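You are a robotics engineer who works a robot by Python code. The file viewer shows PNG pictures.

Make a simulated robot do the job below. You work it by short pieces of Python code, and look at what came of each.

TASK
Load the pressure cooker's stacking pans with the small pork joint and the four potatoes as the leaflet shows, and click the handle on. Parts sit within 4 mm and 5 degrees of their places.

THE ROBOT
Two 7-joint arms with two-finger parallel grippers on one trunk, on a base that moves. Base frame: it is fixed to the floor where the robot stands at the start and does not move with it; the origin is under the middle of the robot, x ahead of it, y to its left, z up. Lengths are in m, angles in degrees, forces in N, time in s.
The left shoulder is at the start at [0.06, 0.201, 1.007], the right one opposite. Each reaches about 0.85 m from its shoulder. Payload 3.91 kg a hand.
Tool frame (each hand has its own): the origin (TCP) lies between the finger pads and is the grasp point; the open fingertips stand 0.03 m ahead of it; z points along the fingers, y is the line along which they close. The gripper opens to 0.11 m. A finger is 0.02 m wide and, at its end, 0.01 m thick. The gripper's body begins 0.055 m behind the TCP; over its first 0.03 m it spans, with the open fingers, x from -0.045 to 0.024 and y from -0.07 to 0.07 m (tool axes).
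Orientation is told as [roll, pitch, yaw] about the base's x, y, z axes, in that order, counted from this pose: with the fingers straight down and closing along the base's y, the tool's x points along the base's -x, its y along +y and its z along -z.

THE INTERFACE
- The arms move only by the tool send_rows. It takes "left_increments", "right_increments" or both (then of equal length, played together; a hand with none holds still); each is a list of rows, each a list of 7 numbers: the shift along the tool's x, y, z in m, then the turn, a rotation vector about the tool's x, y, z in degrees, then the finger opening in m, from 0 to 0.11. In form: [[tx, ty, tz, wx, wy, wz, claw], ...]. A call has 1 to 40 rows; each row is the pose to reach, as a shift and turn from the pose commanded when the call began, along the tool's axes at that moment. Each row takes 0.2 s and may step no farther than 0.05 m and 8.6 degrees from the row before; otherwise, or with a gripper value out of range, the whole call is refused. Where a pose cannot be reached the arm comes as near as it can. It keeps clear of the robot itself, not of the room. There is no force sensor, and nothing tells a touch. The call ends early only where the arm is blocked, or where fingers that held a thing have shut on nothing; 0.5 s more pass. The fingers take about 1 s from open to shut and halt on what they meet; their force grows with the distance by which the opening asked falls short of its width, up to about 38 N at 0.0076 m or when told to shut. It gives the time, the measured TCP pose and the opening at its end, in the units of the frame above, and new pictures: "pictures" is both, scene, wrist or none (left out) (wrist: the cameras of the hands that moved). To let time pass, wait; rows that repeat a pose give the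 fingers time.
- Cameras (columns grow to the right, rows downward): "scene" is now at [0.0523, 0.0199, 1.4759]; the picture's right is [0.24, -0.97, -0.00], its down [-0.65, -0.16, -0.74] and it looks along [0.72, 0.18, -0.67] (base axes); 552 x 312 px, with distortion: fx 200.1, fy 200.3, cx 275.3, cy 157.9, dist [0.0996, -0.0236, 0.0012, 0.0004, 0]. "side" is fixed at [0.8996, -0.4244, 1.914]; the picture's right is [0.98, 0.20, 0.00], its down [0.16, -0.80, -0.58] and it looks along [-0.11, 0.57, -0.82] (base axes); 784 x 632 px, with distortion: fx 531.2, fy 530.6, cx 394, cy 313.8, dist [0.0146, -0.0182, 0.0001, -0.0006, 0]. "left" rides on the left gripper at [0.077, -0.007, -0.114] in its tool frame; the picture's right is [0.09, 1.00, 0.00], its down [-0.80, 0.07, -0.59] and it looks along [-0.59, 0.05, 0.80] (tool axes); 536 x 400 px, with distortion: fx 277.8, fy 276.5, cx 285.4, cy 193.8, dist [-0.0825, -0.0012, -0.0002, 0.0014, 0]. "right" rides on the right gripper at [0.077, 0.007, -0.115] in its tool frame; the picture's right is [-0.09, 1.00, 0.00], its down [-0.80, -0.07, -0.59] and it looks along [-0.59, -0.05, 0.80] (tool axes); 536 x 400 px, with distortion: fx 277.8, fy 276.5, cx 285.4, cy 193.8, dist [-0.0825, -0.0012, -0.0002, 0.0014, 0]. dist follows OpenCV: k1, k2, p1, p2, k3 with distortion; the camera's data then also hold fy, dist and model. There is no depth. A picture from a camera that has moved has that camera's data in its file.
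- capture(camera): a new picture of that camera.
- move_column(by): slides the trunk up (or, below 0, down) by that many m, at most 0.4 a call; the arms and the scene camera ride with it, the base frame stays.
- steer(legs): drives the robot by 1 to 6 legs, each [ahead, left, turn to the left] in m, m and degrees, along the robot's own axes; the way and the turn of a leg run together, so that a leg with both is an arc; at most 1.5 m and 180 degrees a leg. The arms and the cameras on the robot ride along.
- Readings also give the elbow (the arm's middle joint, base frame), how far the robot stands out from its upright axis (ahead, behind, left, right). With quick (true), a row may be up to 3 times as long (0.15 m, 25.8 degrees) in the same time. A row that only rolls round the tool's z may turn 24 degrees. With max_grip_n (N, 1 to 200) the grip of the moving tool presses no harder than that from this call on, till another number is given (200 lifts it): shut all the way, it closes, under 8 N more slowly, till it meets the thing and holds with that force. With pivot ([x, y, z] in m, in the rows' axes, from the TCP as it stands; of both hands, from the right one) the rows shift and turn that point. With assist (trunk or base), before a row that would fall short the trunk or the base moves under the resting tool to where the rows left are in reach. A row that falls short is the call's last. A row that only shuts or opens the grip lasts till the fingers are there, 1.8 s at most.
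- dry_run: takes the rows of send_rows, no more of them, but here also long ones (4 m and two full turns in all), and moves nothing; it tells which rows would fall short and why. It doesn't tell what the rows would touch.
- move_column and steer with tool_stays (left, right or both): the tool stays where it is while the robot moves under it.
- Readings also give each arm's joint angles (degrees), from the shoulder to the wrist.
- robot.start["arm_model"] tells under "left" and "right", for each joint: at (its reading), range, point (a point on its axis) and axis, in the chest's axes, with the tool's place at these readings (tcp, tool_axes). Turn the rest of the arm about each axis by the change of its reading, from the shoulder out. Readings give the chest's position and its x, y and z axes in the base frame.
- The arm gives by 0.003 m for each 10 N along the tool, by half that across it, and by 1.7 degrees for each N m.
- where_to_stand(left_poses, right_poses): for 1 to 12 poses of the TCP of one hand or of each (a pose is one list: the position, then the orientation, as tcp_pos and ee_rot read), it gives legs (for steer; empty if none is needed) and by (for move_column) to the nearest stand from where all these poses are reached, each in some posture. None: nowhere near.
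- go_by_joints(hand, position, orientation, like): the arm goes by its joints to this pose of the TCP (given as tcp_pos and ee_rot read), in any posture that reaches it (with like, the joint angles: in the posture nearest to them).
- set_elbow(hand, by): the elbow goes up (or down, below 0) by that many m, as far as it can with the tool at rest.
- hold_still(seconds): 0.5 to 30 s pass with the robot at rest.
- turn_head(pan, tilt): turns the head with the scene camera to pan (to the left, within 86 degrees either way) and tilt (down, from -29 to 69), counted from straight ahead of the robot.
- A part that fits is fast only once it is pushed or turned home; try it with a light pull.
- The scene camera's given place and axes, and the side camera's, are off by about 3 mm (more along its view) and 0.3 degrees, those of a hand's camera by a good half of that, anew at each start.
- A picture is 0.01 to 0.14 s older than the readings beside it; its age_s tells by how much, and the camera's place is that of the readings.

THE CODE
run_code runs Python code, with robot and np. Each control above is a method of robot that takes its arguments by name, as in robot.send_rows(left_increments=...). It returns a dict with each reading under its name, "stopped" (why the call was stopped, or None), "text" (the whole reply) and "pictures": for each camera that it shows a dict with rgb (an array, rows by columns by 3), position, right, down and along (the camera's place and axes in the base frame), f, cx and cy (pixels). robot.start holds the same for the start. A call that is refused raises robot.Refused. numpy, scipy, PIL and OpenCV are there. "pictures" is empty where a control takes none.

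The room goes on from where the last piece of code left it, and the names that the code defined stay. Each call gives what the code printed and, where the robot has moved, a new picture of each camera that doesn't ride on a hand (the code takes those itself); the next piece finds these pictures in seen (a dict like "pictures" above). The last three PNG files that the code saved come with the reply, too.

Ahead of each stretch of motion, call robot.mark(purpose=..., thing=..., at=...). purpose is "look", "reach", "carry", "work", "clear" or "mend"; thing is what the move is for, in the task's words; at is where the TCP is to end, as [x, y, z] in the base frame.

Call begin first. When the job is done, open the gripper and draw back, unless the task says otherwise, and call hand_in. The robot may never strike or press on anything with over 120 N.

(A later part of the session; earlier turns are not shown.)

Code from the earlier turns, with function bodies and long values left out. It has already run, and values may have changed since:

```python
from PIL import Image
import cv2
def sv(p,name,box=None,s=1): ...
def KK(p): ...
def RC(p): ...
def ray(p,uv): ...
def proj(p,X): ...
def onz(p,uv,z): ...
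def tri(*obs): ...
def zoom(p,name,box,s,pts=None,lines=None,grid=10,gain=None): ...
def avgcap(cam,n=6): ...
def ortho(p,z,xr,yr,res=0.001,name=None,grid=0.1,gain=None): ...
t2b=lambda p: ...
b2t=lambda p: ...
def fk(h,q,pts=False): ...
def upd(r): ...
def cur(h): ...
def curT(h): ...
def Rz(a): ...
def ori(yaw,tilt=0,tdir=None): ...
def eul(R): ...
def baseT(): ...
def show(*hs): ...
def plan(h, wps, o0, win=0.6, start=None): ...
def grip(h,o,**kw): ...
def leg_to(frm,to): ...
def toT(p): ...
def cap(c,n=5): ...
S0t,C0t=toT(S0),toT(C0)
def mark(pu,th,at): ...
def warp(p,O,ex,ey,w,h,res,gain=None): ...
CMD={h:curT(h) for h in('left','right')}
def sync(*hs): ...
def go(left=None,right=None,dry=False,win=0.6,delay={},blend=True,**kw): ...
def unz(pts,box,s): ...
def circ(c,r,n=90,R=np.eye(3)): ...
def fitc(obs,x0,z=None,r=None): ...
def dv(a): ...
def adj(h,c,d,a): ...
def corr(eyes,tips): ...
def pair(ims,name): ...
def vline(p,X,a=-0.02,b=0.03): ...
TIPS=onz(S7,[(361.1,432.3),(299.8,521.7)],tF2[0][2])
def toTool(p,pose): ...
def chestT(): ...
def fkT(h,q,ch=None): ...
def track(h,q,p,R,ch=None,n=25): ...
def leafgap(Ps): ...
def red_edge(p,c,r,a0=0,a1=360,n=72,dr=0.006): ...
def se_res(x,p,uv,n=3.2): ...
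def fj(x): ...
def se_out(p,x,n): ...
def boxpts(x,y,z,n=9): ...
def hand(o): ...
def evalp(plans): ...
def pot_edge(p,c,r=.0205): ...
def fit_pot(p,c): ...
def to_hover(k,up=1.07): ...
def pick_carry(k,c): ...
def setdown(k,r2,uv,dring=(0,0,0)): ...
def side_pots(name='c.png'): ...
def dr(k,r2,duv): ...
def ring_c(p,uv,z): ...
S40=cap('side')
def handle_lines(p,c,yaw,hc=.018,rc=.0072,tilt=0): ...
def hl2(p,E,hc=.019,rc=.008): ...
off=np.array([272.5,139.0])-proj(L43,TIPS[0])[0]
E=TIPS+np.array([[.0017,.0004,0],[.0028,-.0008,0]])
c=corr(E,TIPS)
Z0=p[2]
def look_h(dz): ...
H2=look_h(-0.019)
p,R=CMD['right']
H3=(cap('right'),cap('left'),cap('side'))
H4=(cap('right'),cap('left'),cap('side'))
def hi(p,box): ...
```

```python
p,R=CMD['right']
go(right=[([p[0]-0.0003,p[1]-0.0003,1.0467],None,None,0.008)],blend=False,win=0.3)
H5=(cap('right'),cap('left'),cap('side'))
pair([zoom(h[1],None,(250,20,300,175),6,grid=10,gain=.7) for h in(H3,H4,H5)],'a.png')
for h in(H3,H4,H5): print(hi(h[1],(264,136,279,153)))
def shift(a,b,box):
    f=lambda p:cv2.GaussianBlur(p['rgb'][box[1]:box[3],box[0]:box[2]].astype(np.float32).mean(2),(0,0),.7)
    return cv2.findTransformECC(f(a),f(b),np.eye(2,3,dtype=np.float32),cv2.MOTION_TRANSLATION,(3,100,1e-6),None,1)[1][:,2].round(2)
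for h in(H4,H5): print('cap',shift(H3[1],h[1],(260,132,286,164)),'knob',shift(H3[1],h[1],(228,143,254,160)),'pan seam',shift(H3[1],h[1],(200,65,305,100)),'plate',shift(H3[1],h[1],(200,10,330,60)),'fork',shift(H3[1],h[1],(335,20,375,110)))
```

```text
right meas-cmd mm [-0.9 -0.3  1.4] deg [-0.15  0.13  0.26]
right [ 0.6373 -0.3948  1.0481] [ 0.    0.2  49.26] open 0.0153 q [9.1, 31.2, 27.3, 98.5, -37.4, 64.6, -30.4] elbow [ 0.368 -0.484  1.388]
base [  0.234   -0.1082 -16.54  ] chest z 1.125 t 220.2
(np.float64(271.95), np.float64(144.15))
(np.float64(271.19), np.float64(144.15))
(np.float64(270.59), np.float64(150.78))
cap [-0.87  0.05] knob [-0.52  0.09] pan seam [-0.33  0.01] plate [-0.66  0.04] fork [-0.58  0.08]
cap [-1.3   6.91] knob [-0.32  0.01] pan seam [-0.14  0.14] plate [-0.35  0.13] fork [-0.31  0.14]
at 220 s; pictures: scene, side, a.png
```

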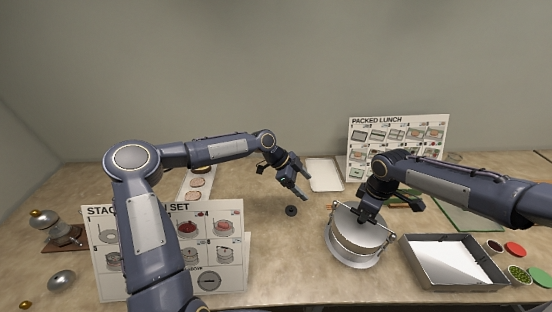

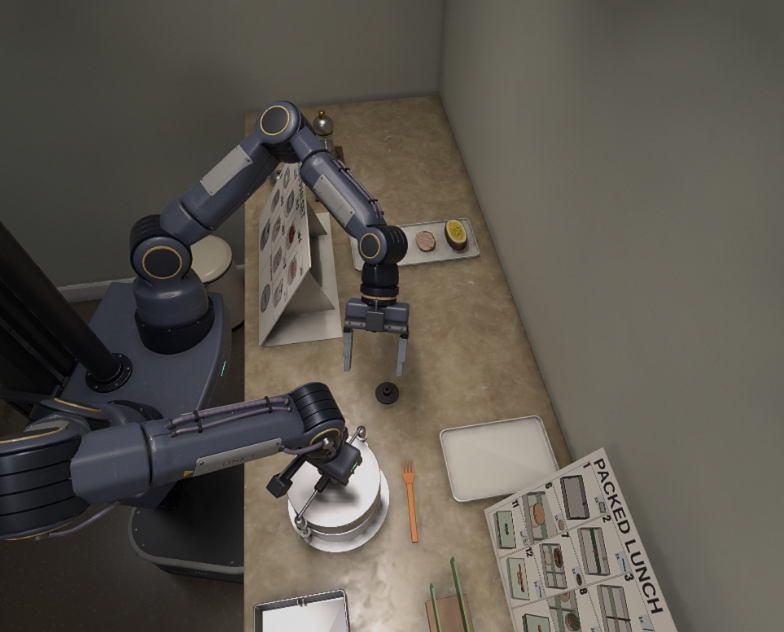

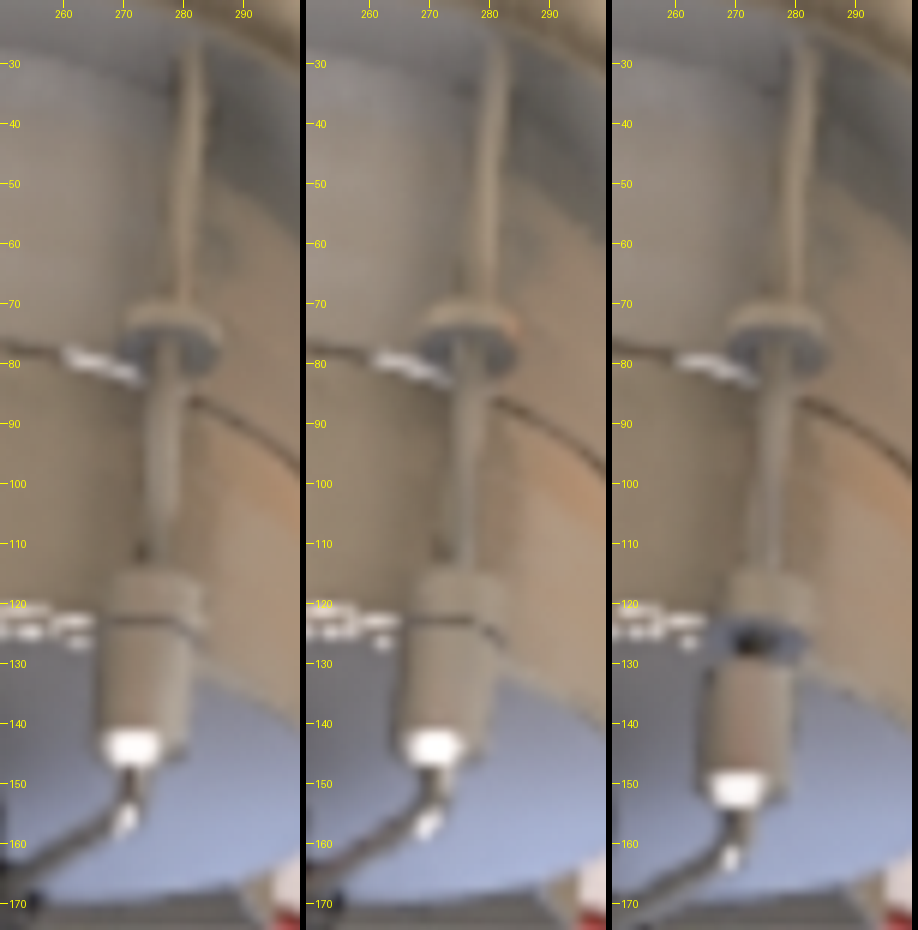

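```python
p,R=CMD['right']; XY=p[:2]+[0.0007,0.0002]
mark('mend','handle',[*XY,1.04])
go(right=[([*XY,1.066],None,None,0.035)],blend=False,win=0.3)
H6=look_h(1.066-Z0)
```

```text
right meas-cmd mm [-0.8  2.3 -1. ] deg [-0.01  0.14  0.26]
right [ 0.6382 -0.392   1.065 ] [ 0.1   0.1  49.26] open 0.0153 q [8.7, 29.8, 28.0, 96.8, -35.8, 67.4, -31.4] elbow [ 0.363 -0.479  1.394]
base [  0.234   -0.1082 -16.54  ] chest z 1.125 t 221.5
at 222 s; pictures: scene, side, a.png, b.png
```

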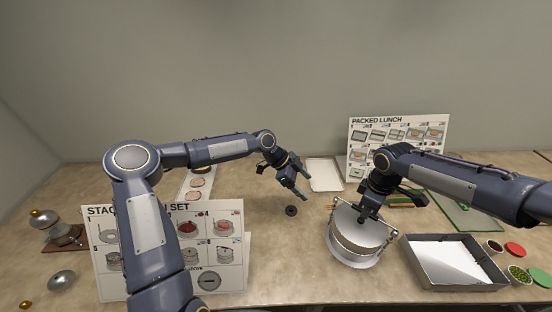

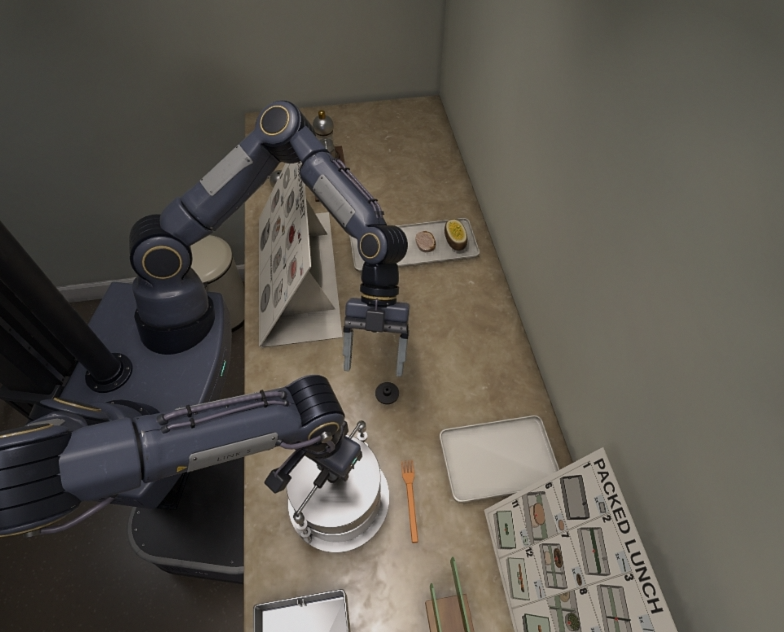

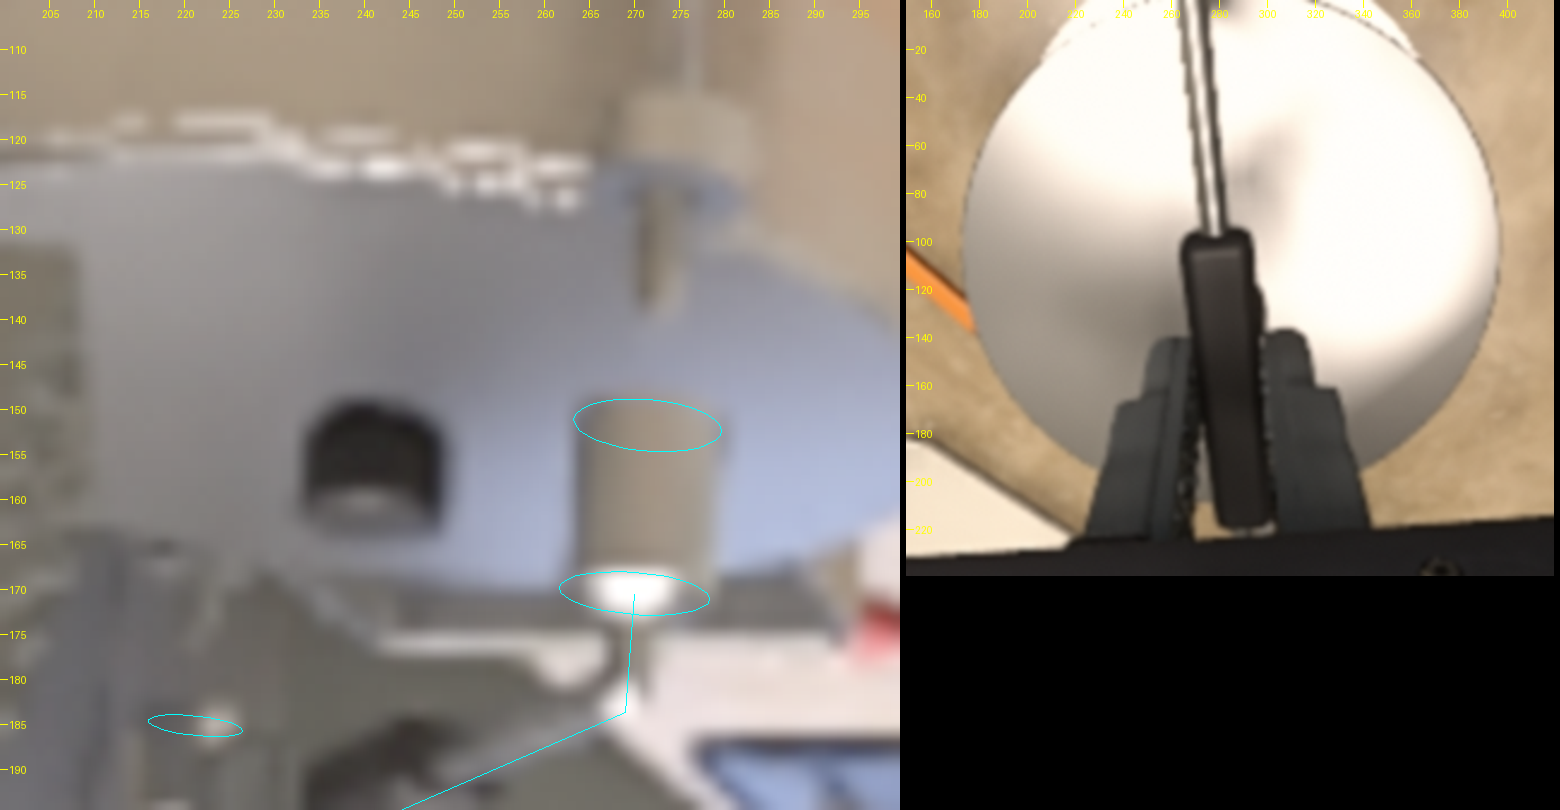

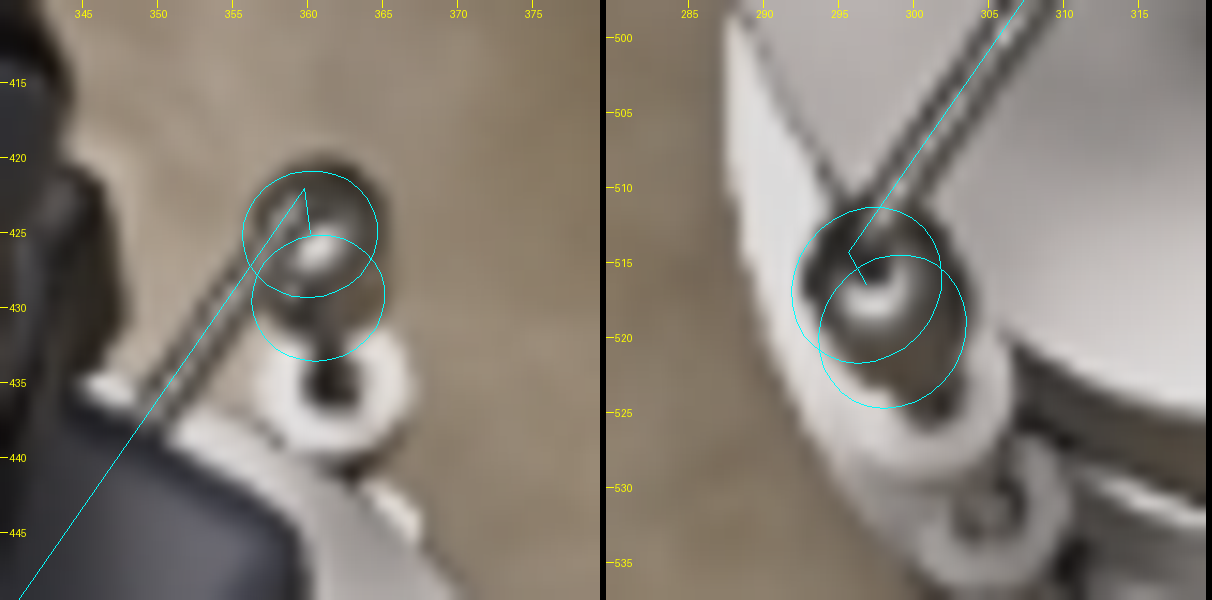

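```python
XY=[0.6385,-0.3946]
go(right=[([*XY,1.058],None,None,0.03),([*XY,1.043],None,None,0.02),([*XY,1.034],None,None,0.012)],blend=False,win=0.3)
H7=(cap('right'),cap('left'),cap('side'))
mark('work','handle',[*XY,1.041])
go(right=[([*XY,1.0426],None,None,0.015)],blend=False,win=0.3)
H8=(cap('right'),cap('left'),cap('side'))
for h in(H7,H8): print('cap',shift(H3[1],h[1],(260,132,286,164)),'near cap',shift(H3[1],h[1],(212,172,230,188)),'knob',shift(H3[1],h[1],(228,143,254,160)),'pan seam',shift(H3[1],h[1],(200,65,305,100)),'fork',shift(H3[1],h[1],(335,20,375,110)),'grip in hand',shift(H3[0],h[0],(258,88,300,112)))
pair([zoom(h[1],None,(210,105,295,195),6,grid=10,gain=.7) for h in(H3,H7,H8)],'a.png')
```

```text
right meas-cmd mm [-0.7 -0.1  6.2] deg [-0.22  0.06  0.26]
right [ 0.6378 -0.3947  1.0402] [-0.1   0.2  49.26] open 0.0153 q [9.0, 32.0, 26.5, 98.7, -37.9, 63.5, -30.3] elbow [ 0.368 -0.484  1.386]
base [  0.234   -0.1083 -16.54  ] chest z 1.1262 t 224.0
right meas-cmd mm [-0.6 -0.1 -2.4] deg [-0.23  0.2   0.26]
right [ 0.6379 -0.3947  1.0402] [ 0.    0.3  49.26] open 0.0153 q [8.9, 31.8, 26.5, 98.8, -37.7, 63.6, -30.2] elbow [ 0.371 -0.482  1.386]
base [  0.234   -0.1082 -16.54  ] chest z 1.1258 t 225.2
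cap [ 0.11 -0.  ] near cap [ 0.02 -0.04] knob [0.15 0.02] pan seam [-0.06 -0.19] fork [ 0.01 -0.09] grip in hand [-0.01 -0.01]
cap [-0.56 -0.09] near cap [-0.44 -0.14] knob [-0.33 -0.09] pan seam [-0.22 -0.14] fork [-0.31 -0.04] grip in hand [ 0. -0.]
at 225 s; pictures: scene, side, a.png
```

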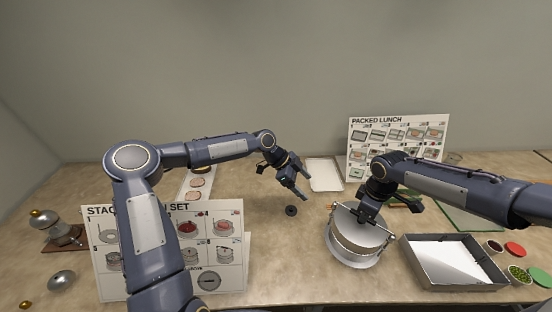

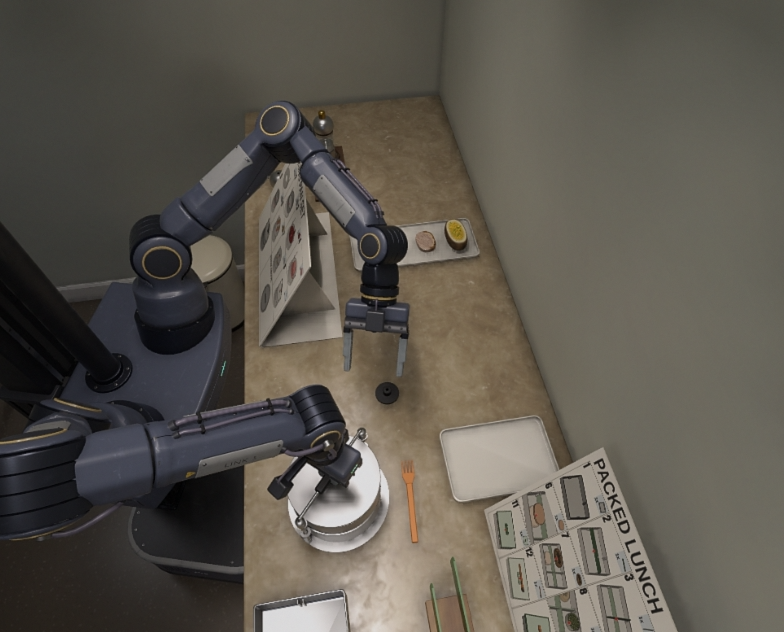

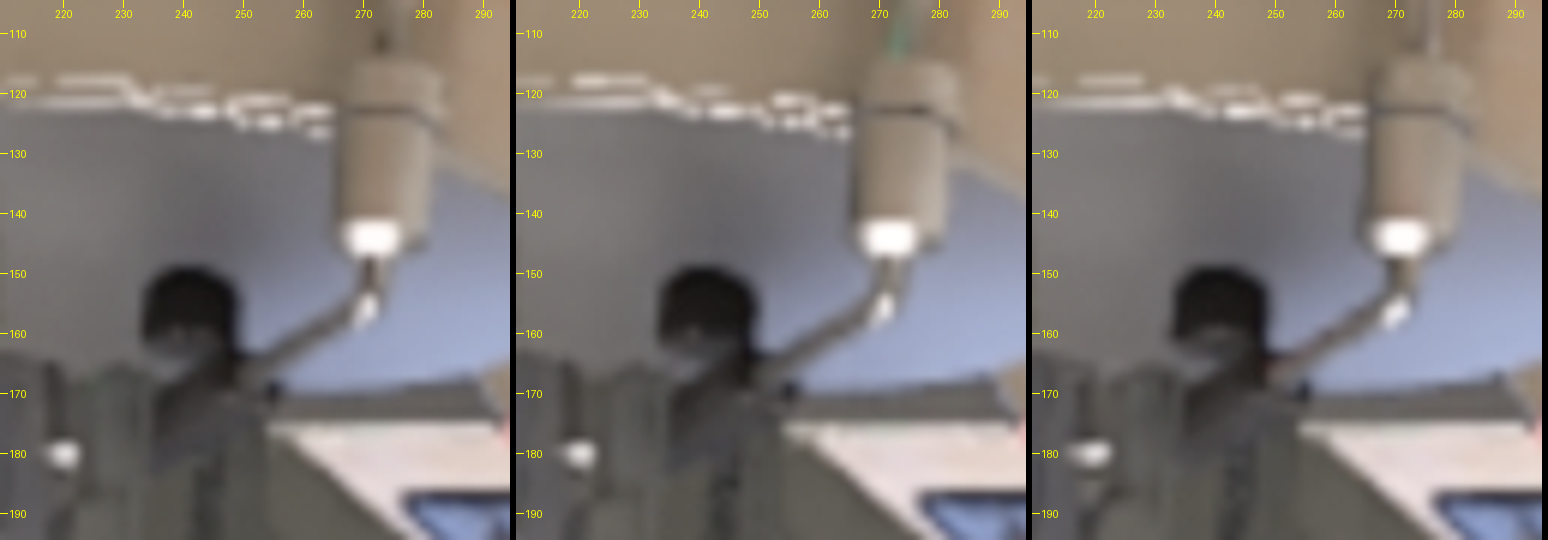

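```python
mark('clear','handle',[0.53,-0.53,1.17])
go(right=[([*XY,1.040],None,None,0.02)],blend=False,win=0.05)
grip('right',0.05)
go(right=[([*XY,1.11],None,0.07,0.13),([0.53,-0.53,1.17],ori(45),0.09)])
Rf,Lf,Sf,Cf=cap('right'),cap('left'),cap('side'),cap('scene')
print('cap',shift(H3[1],Lf,(260,132,286,164)),'fork',shift(H3[1],Lf,(335,20,375,110)),'stack in side',shift(S40,Sf,(325,505,395,560)))
pair([zoom(Lf,None,(190,60,330,205),5,gain=.7),zoom(Sf,None,(275,420,400,560),5)],'a.png')
zoom(Rf,'b.png',(160,60,420,240),4,grid=20)
Image.fromarray(np.clip(3*np.abs(Sf['rgb'].astype(int)-S0t['rgb']),0,255).astype(np.uint8)).save('c.png')
```

```text
right meas-cmd mm [-0.6 -0.1  0.2] deg [-0.23  0.2   0.26]
right [ 0.6379 -0.3947  1.0402] [ 0.    0.3  49.26] open 0.0153 q [8.9, 31.8, 26.5, 98.9, -37.8, 63.6, -30.2] elbow [ 0.373 -0.485  1.387]
base [  0.234   -0.1082 -16.54  ] chest z 1.126 t 225.6
right [ 0.6388 -0.3943  1.0421] [-0.1   0.   48.96] open 0.0497 q [8.9, 31.8, 26.5, 98.7, -37.6, 63.4, -30.1] elbow [ 0.373 -0.485  1.387]
base [  0.234   -0.1082 -16.54  ] chest z 1.1252 t 226.6
right meas-cmd mm [0.9 0.9 0.2] deg [ 0.07 -0.07 -0.24]
right [ 0.5309 -0.5291  1.1702] [ 0.   -0.1  44.76] open 0.0899 q [27.6, 6.2, 24.8, 95.0, -22.9, 79.0, -59.8] elbow [ 0.232 -0.449  1.437]
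base [  0.234   -0.1082 -16.54  ] chest z 1.1251 t 229.2
cap [-0.34  0.1 ] fork [-0.15  0.03] stack in side [-0.08  0.01]
at 229 s; pictures: scene, side, a.png, b.png, c.png
```

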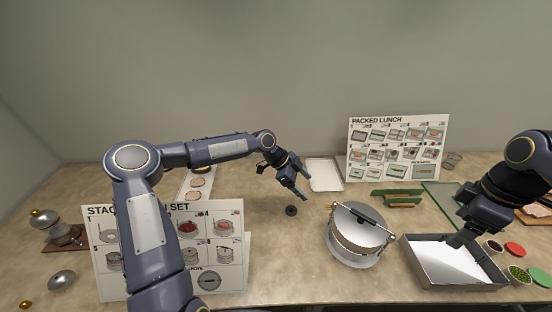

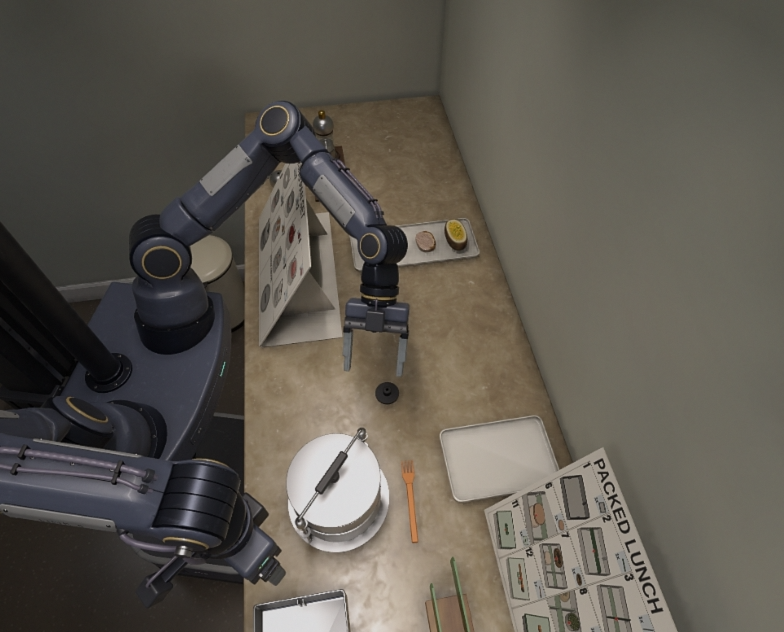

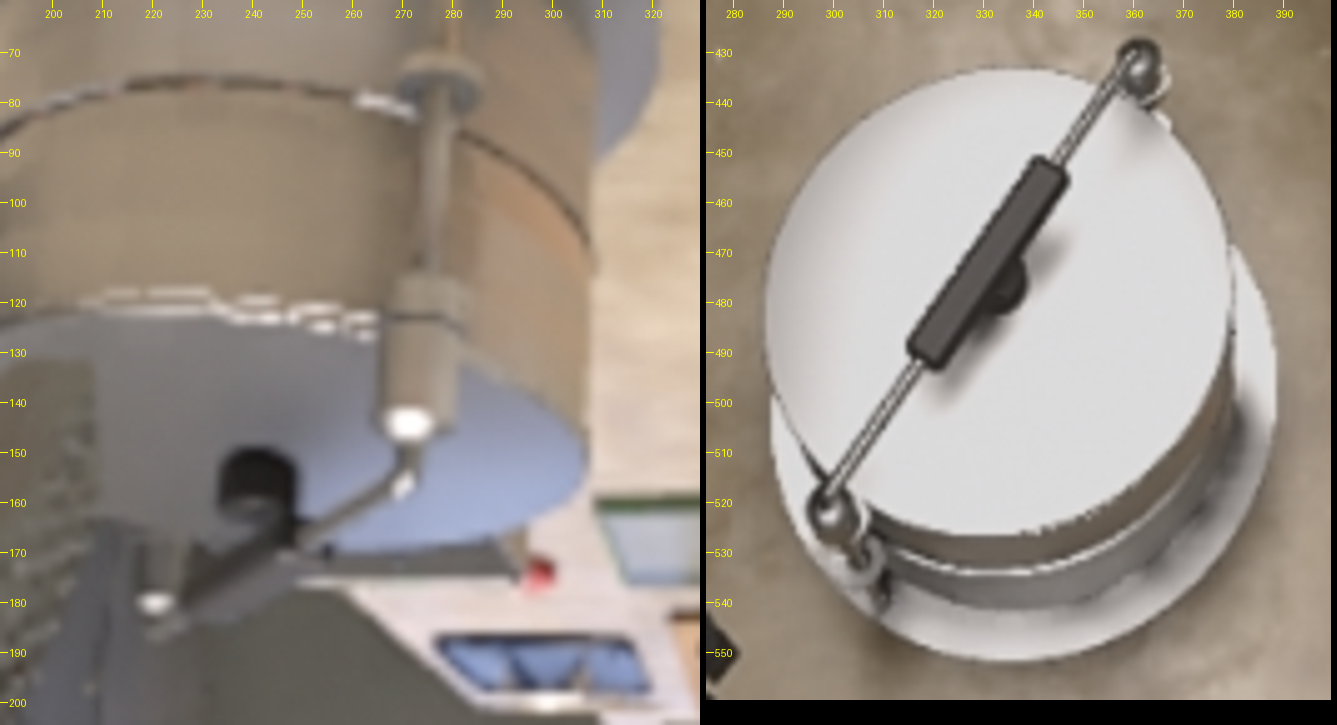

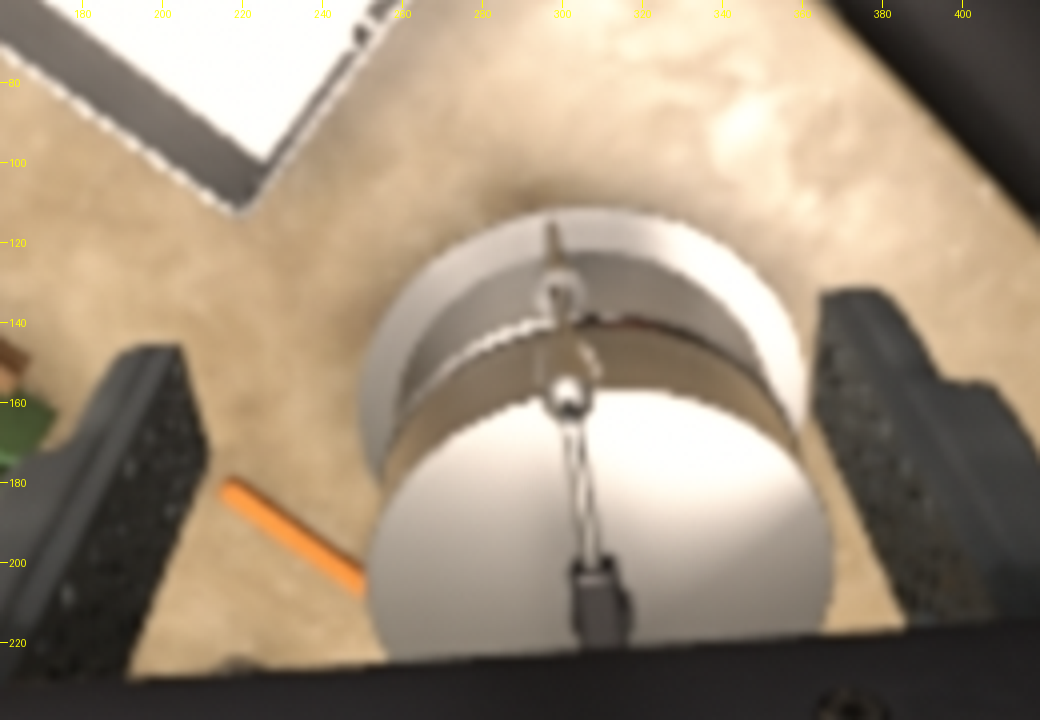

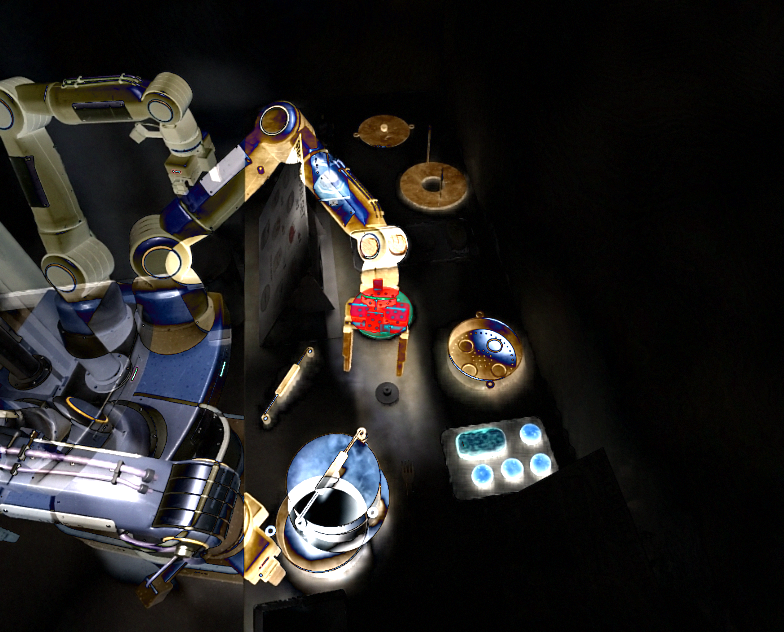

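Request:
hand_in()

```text
Handed in.
```

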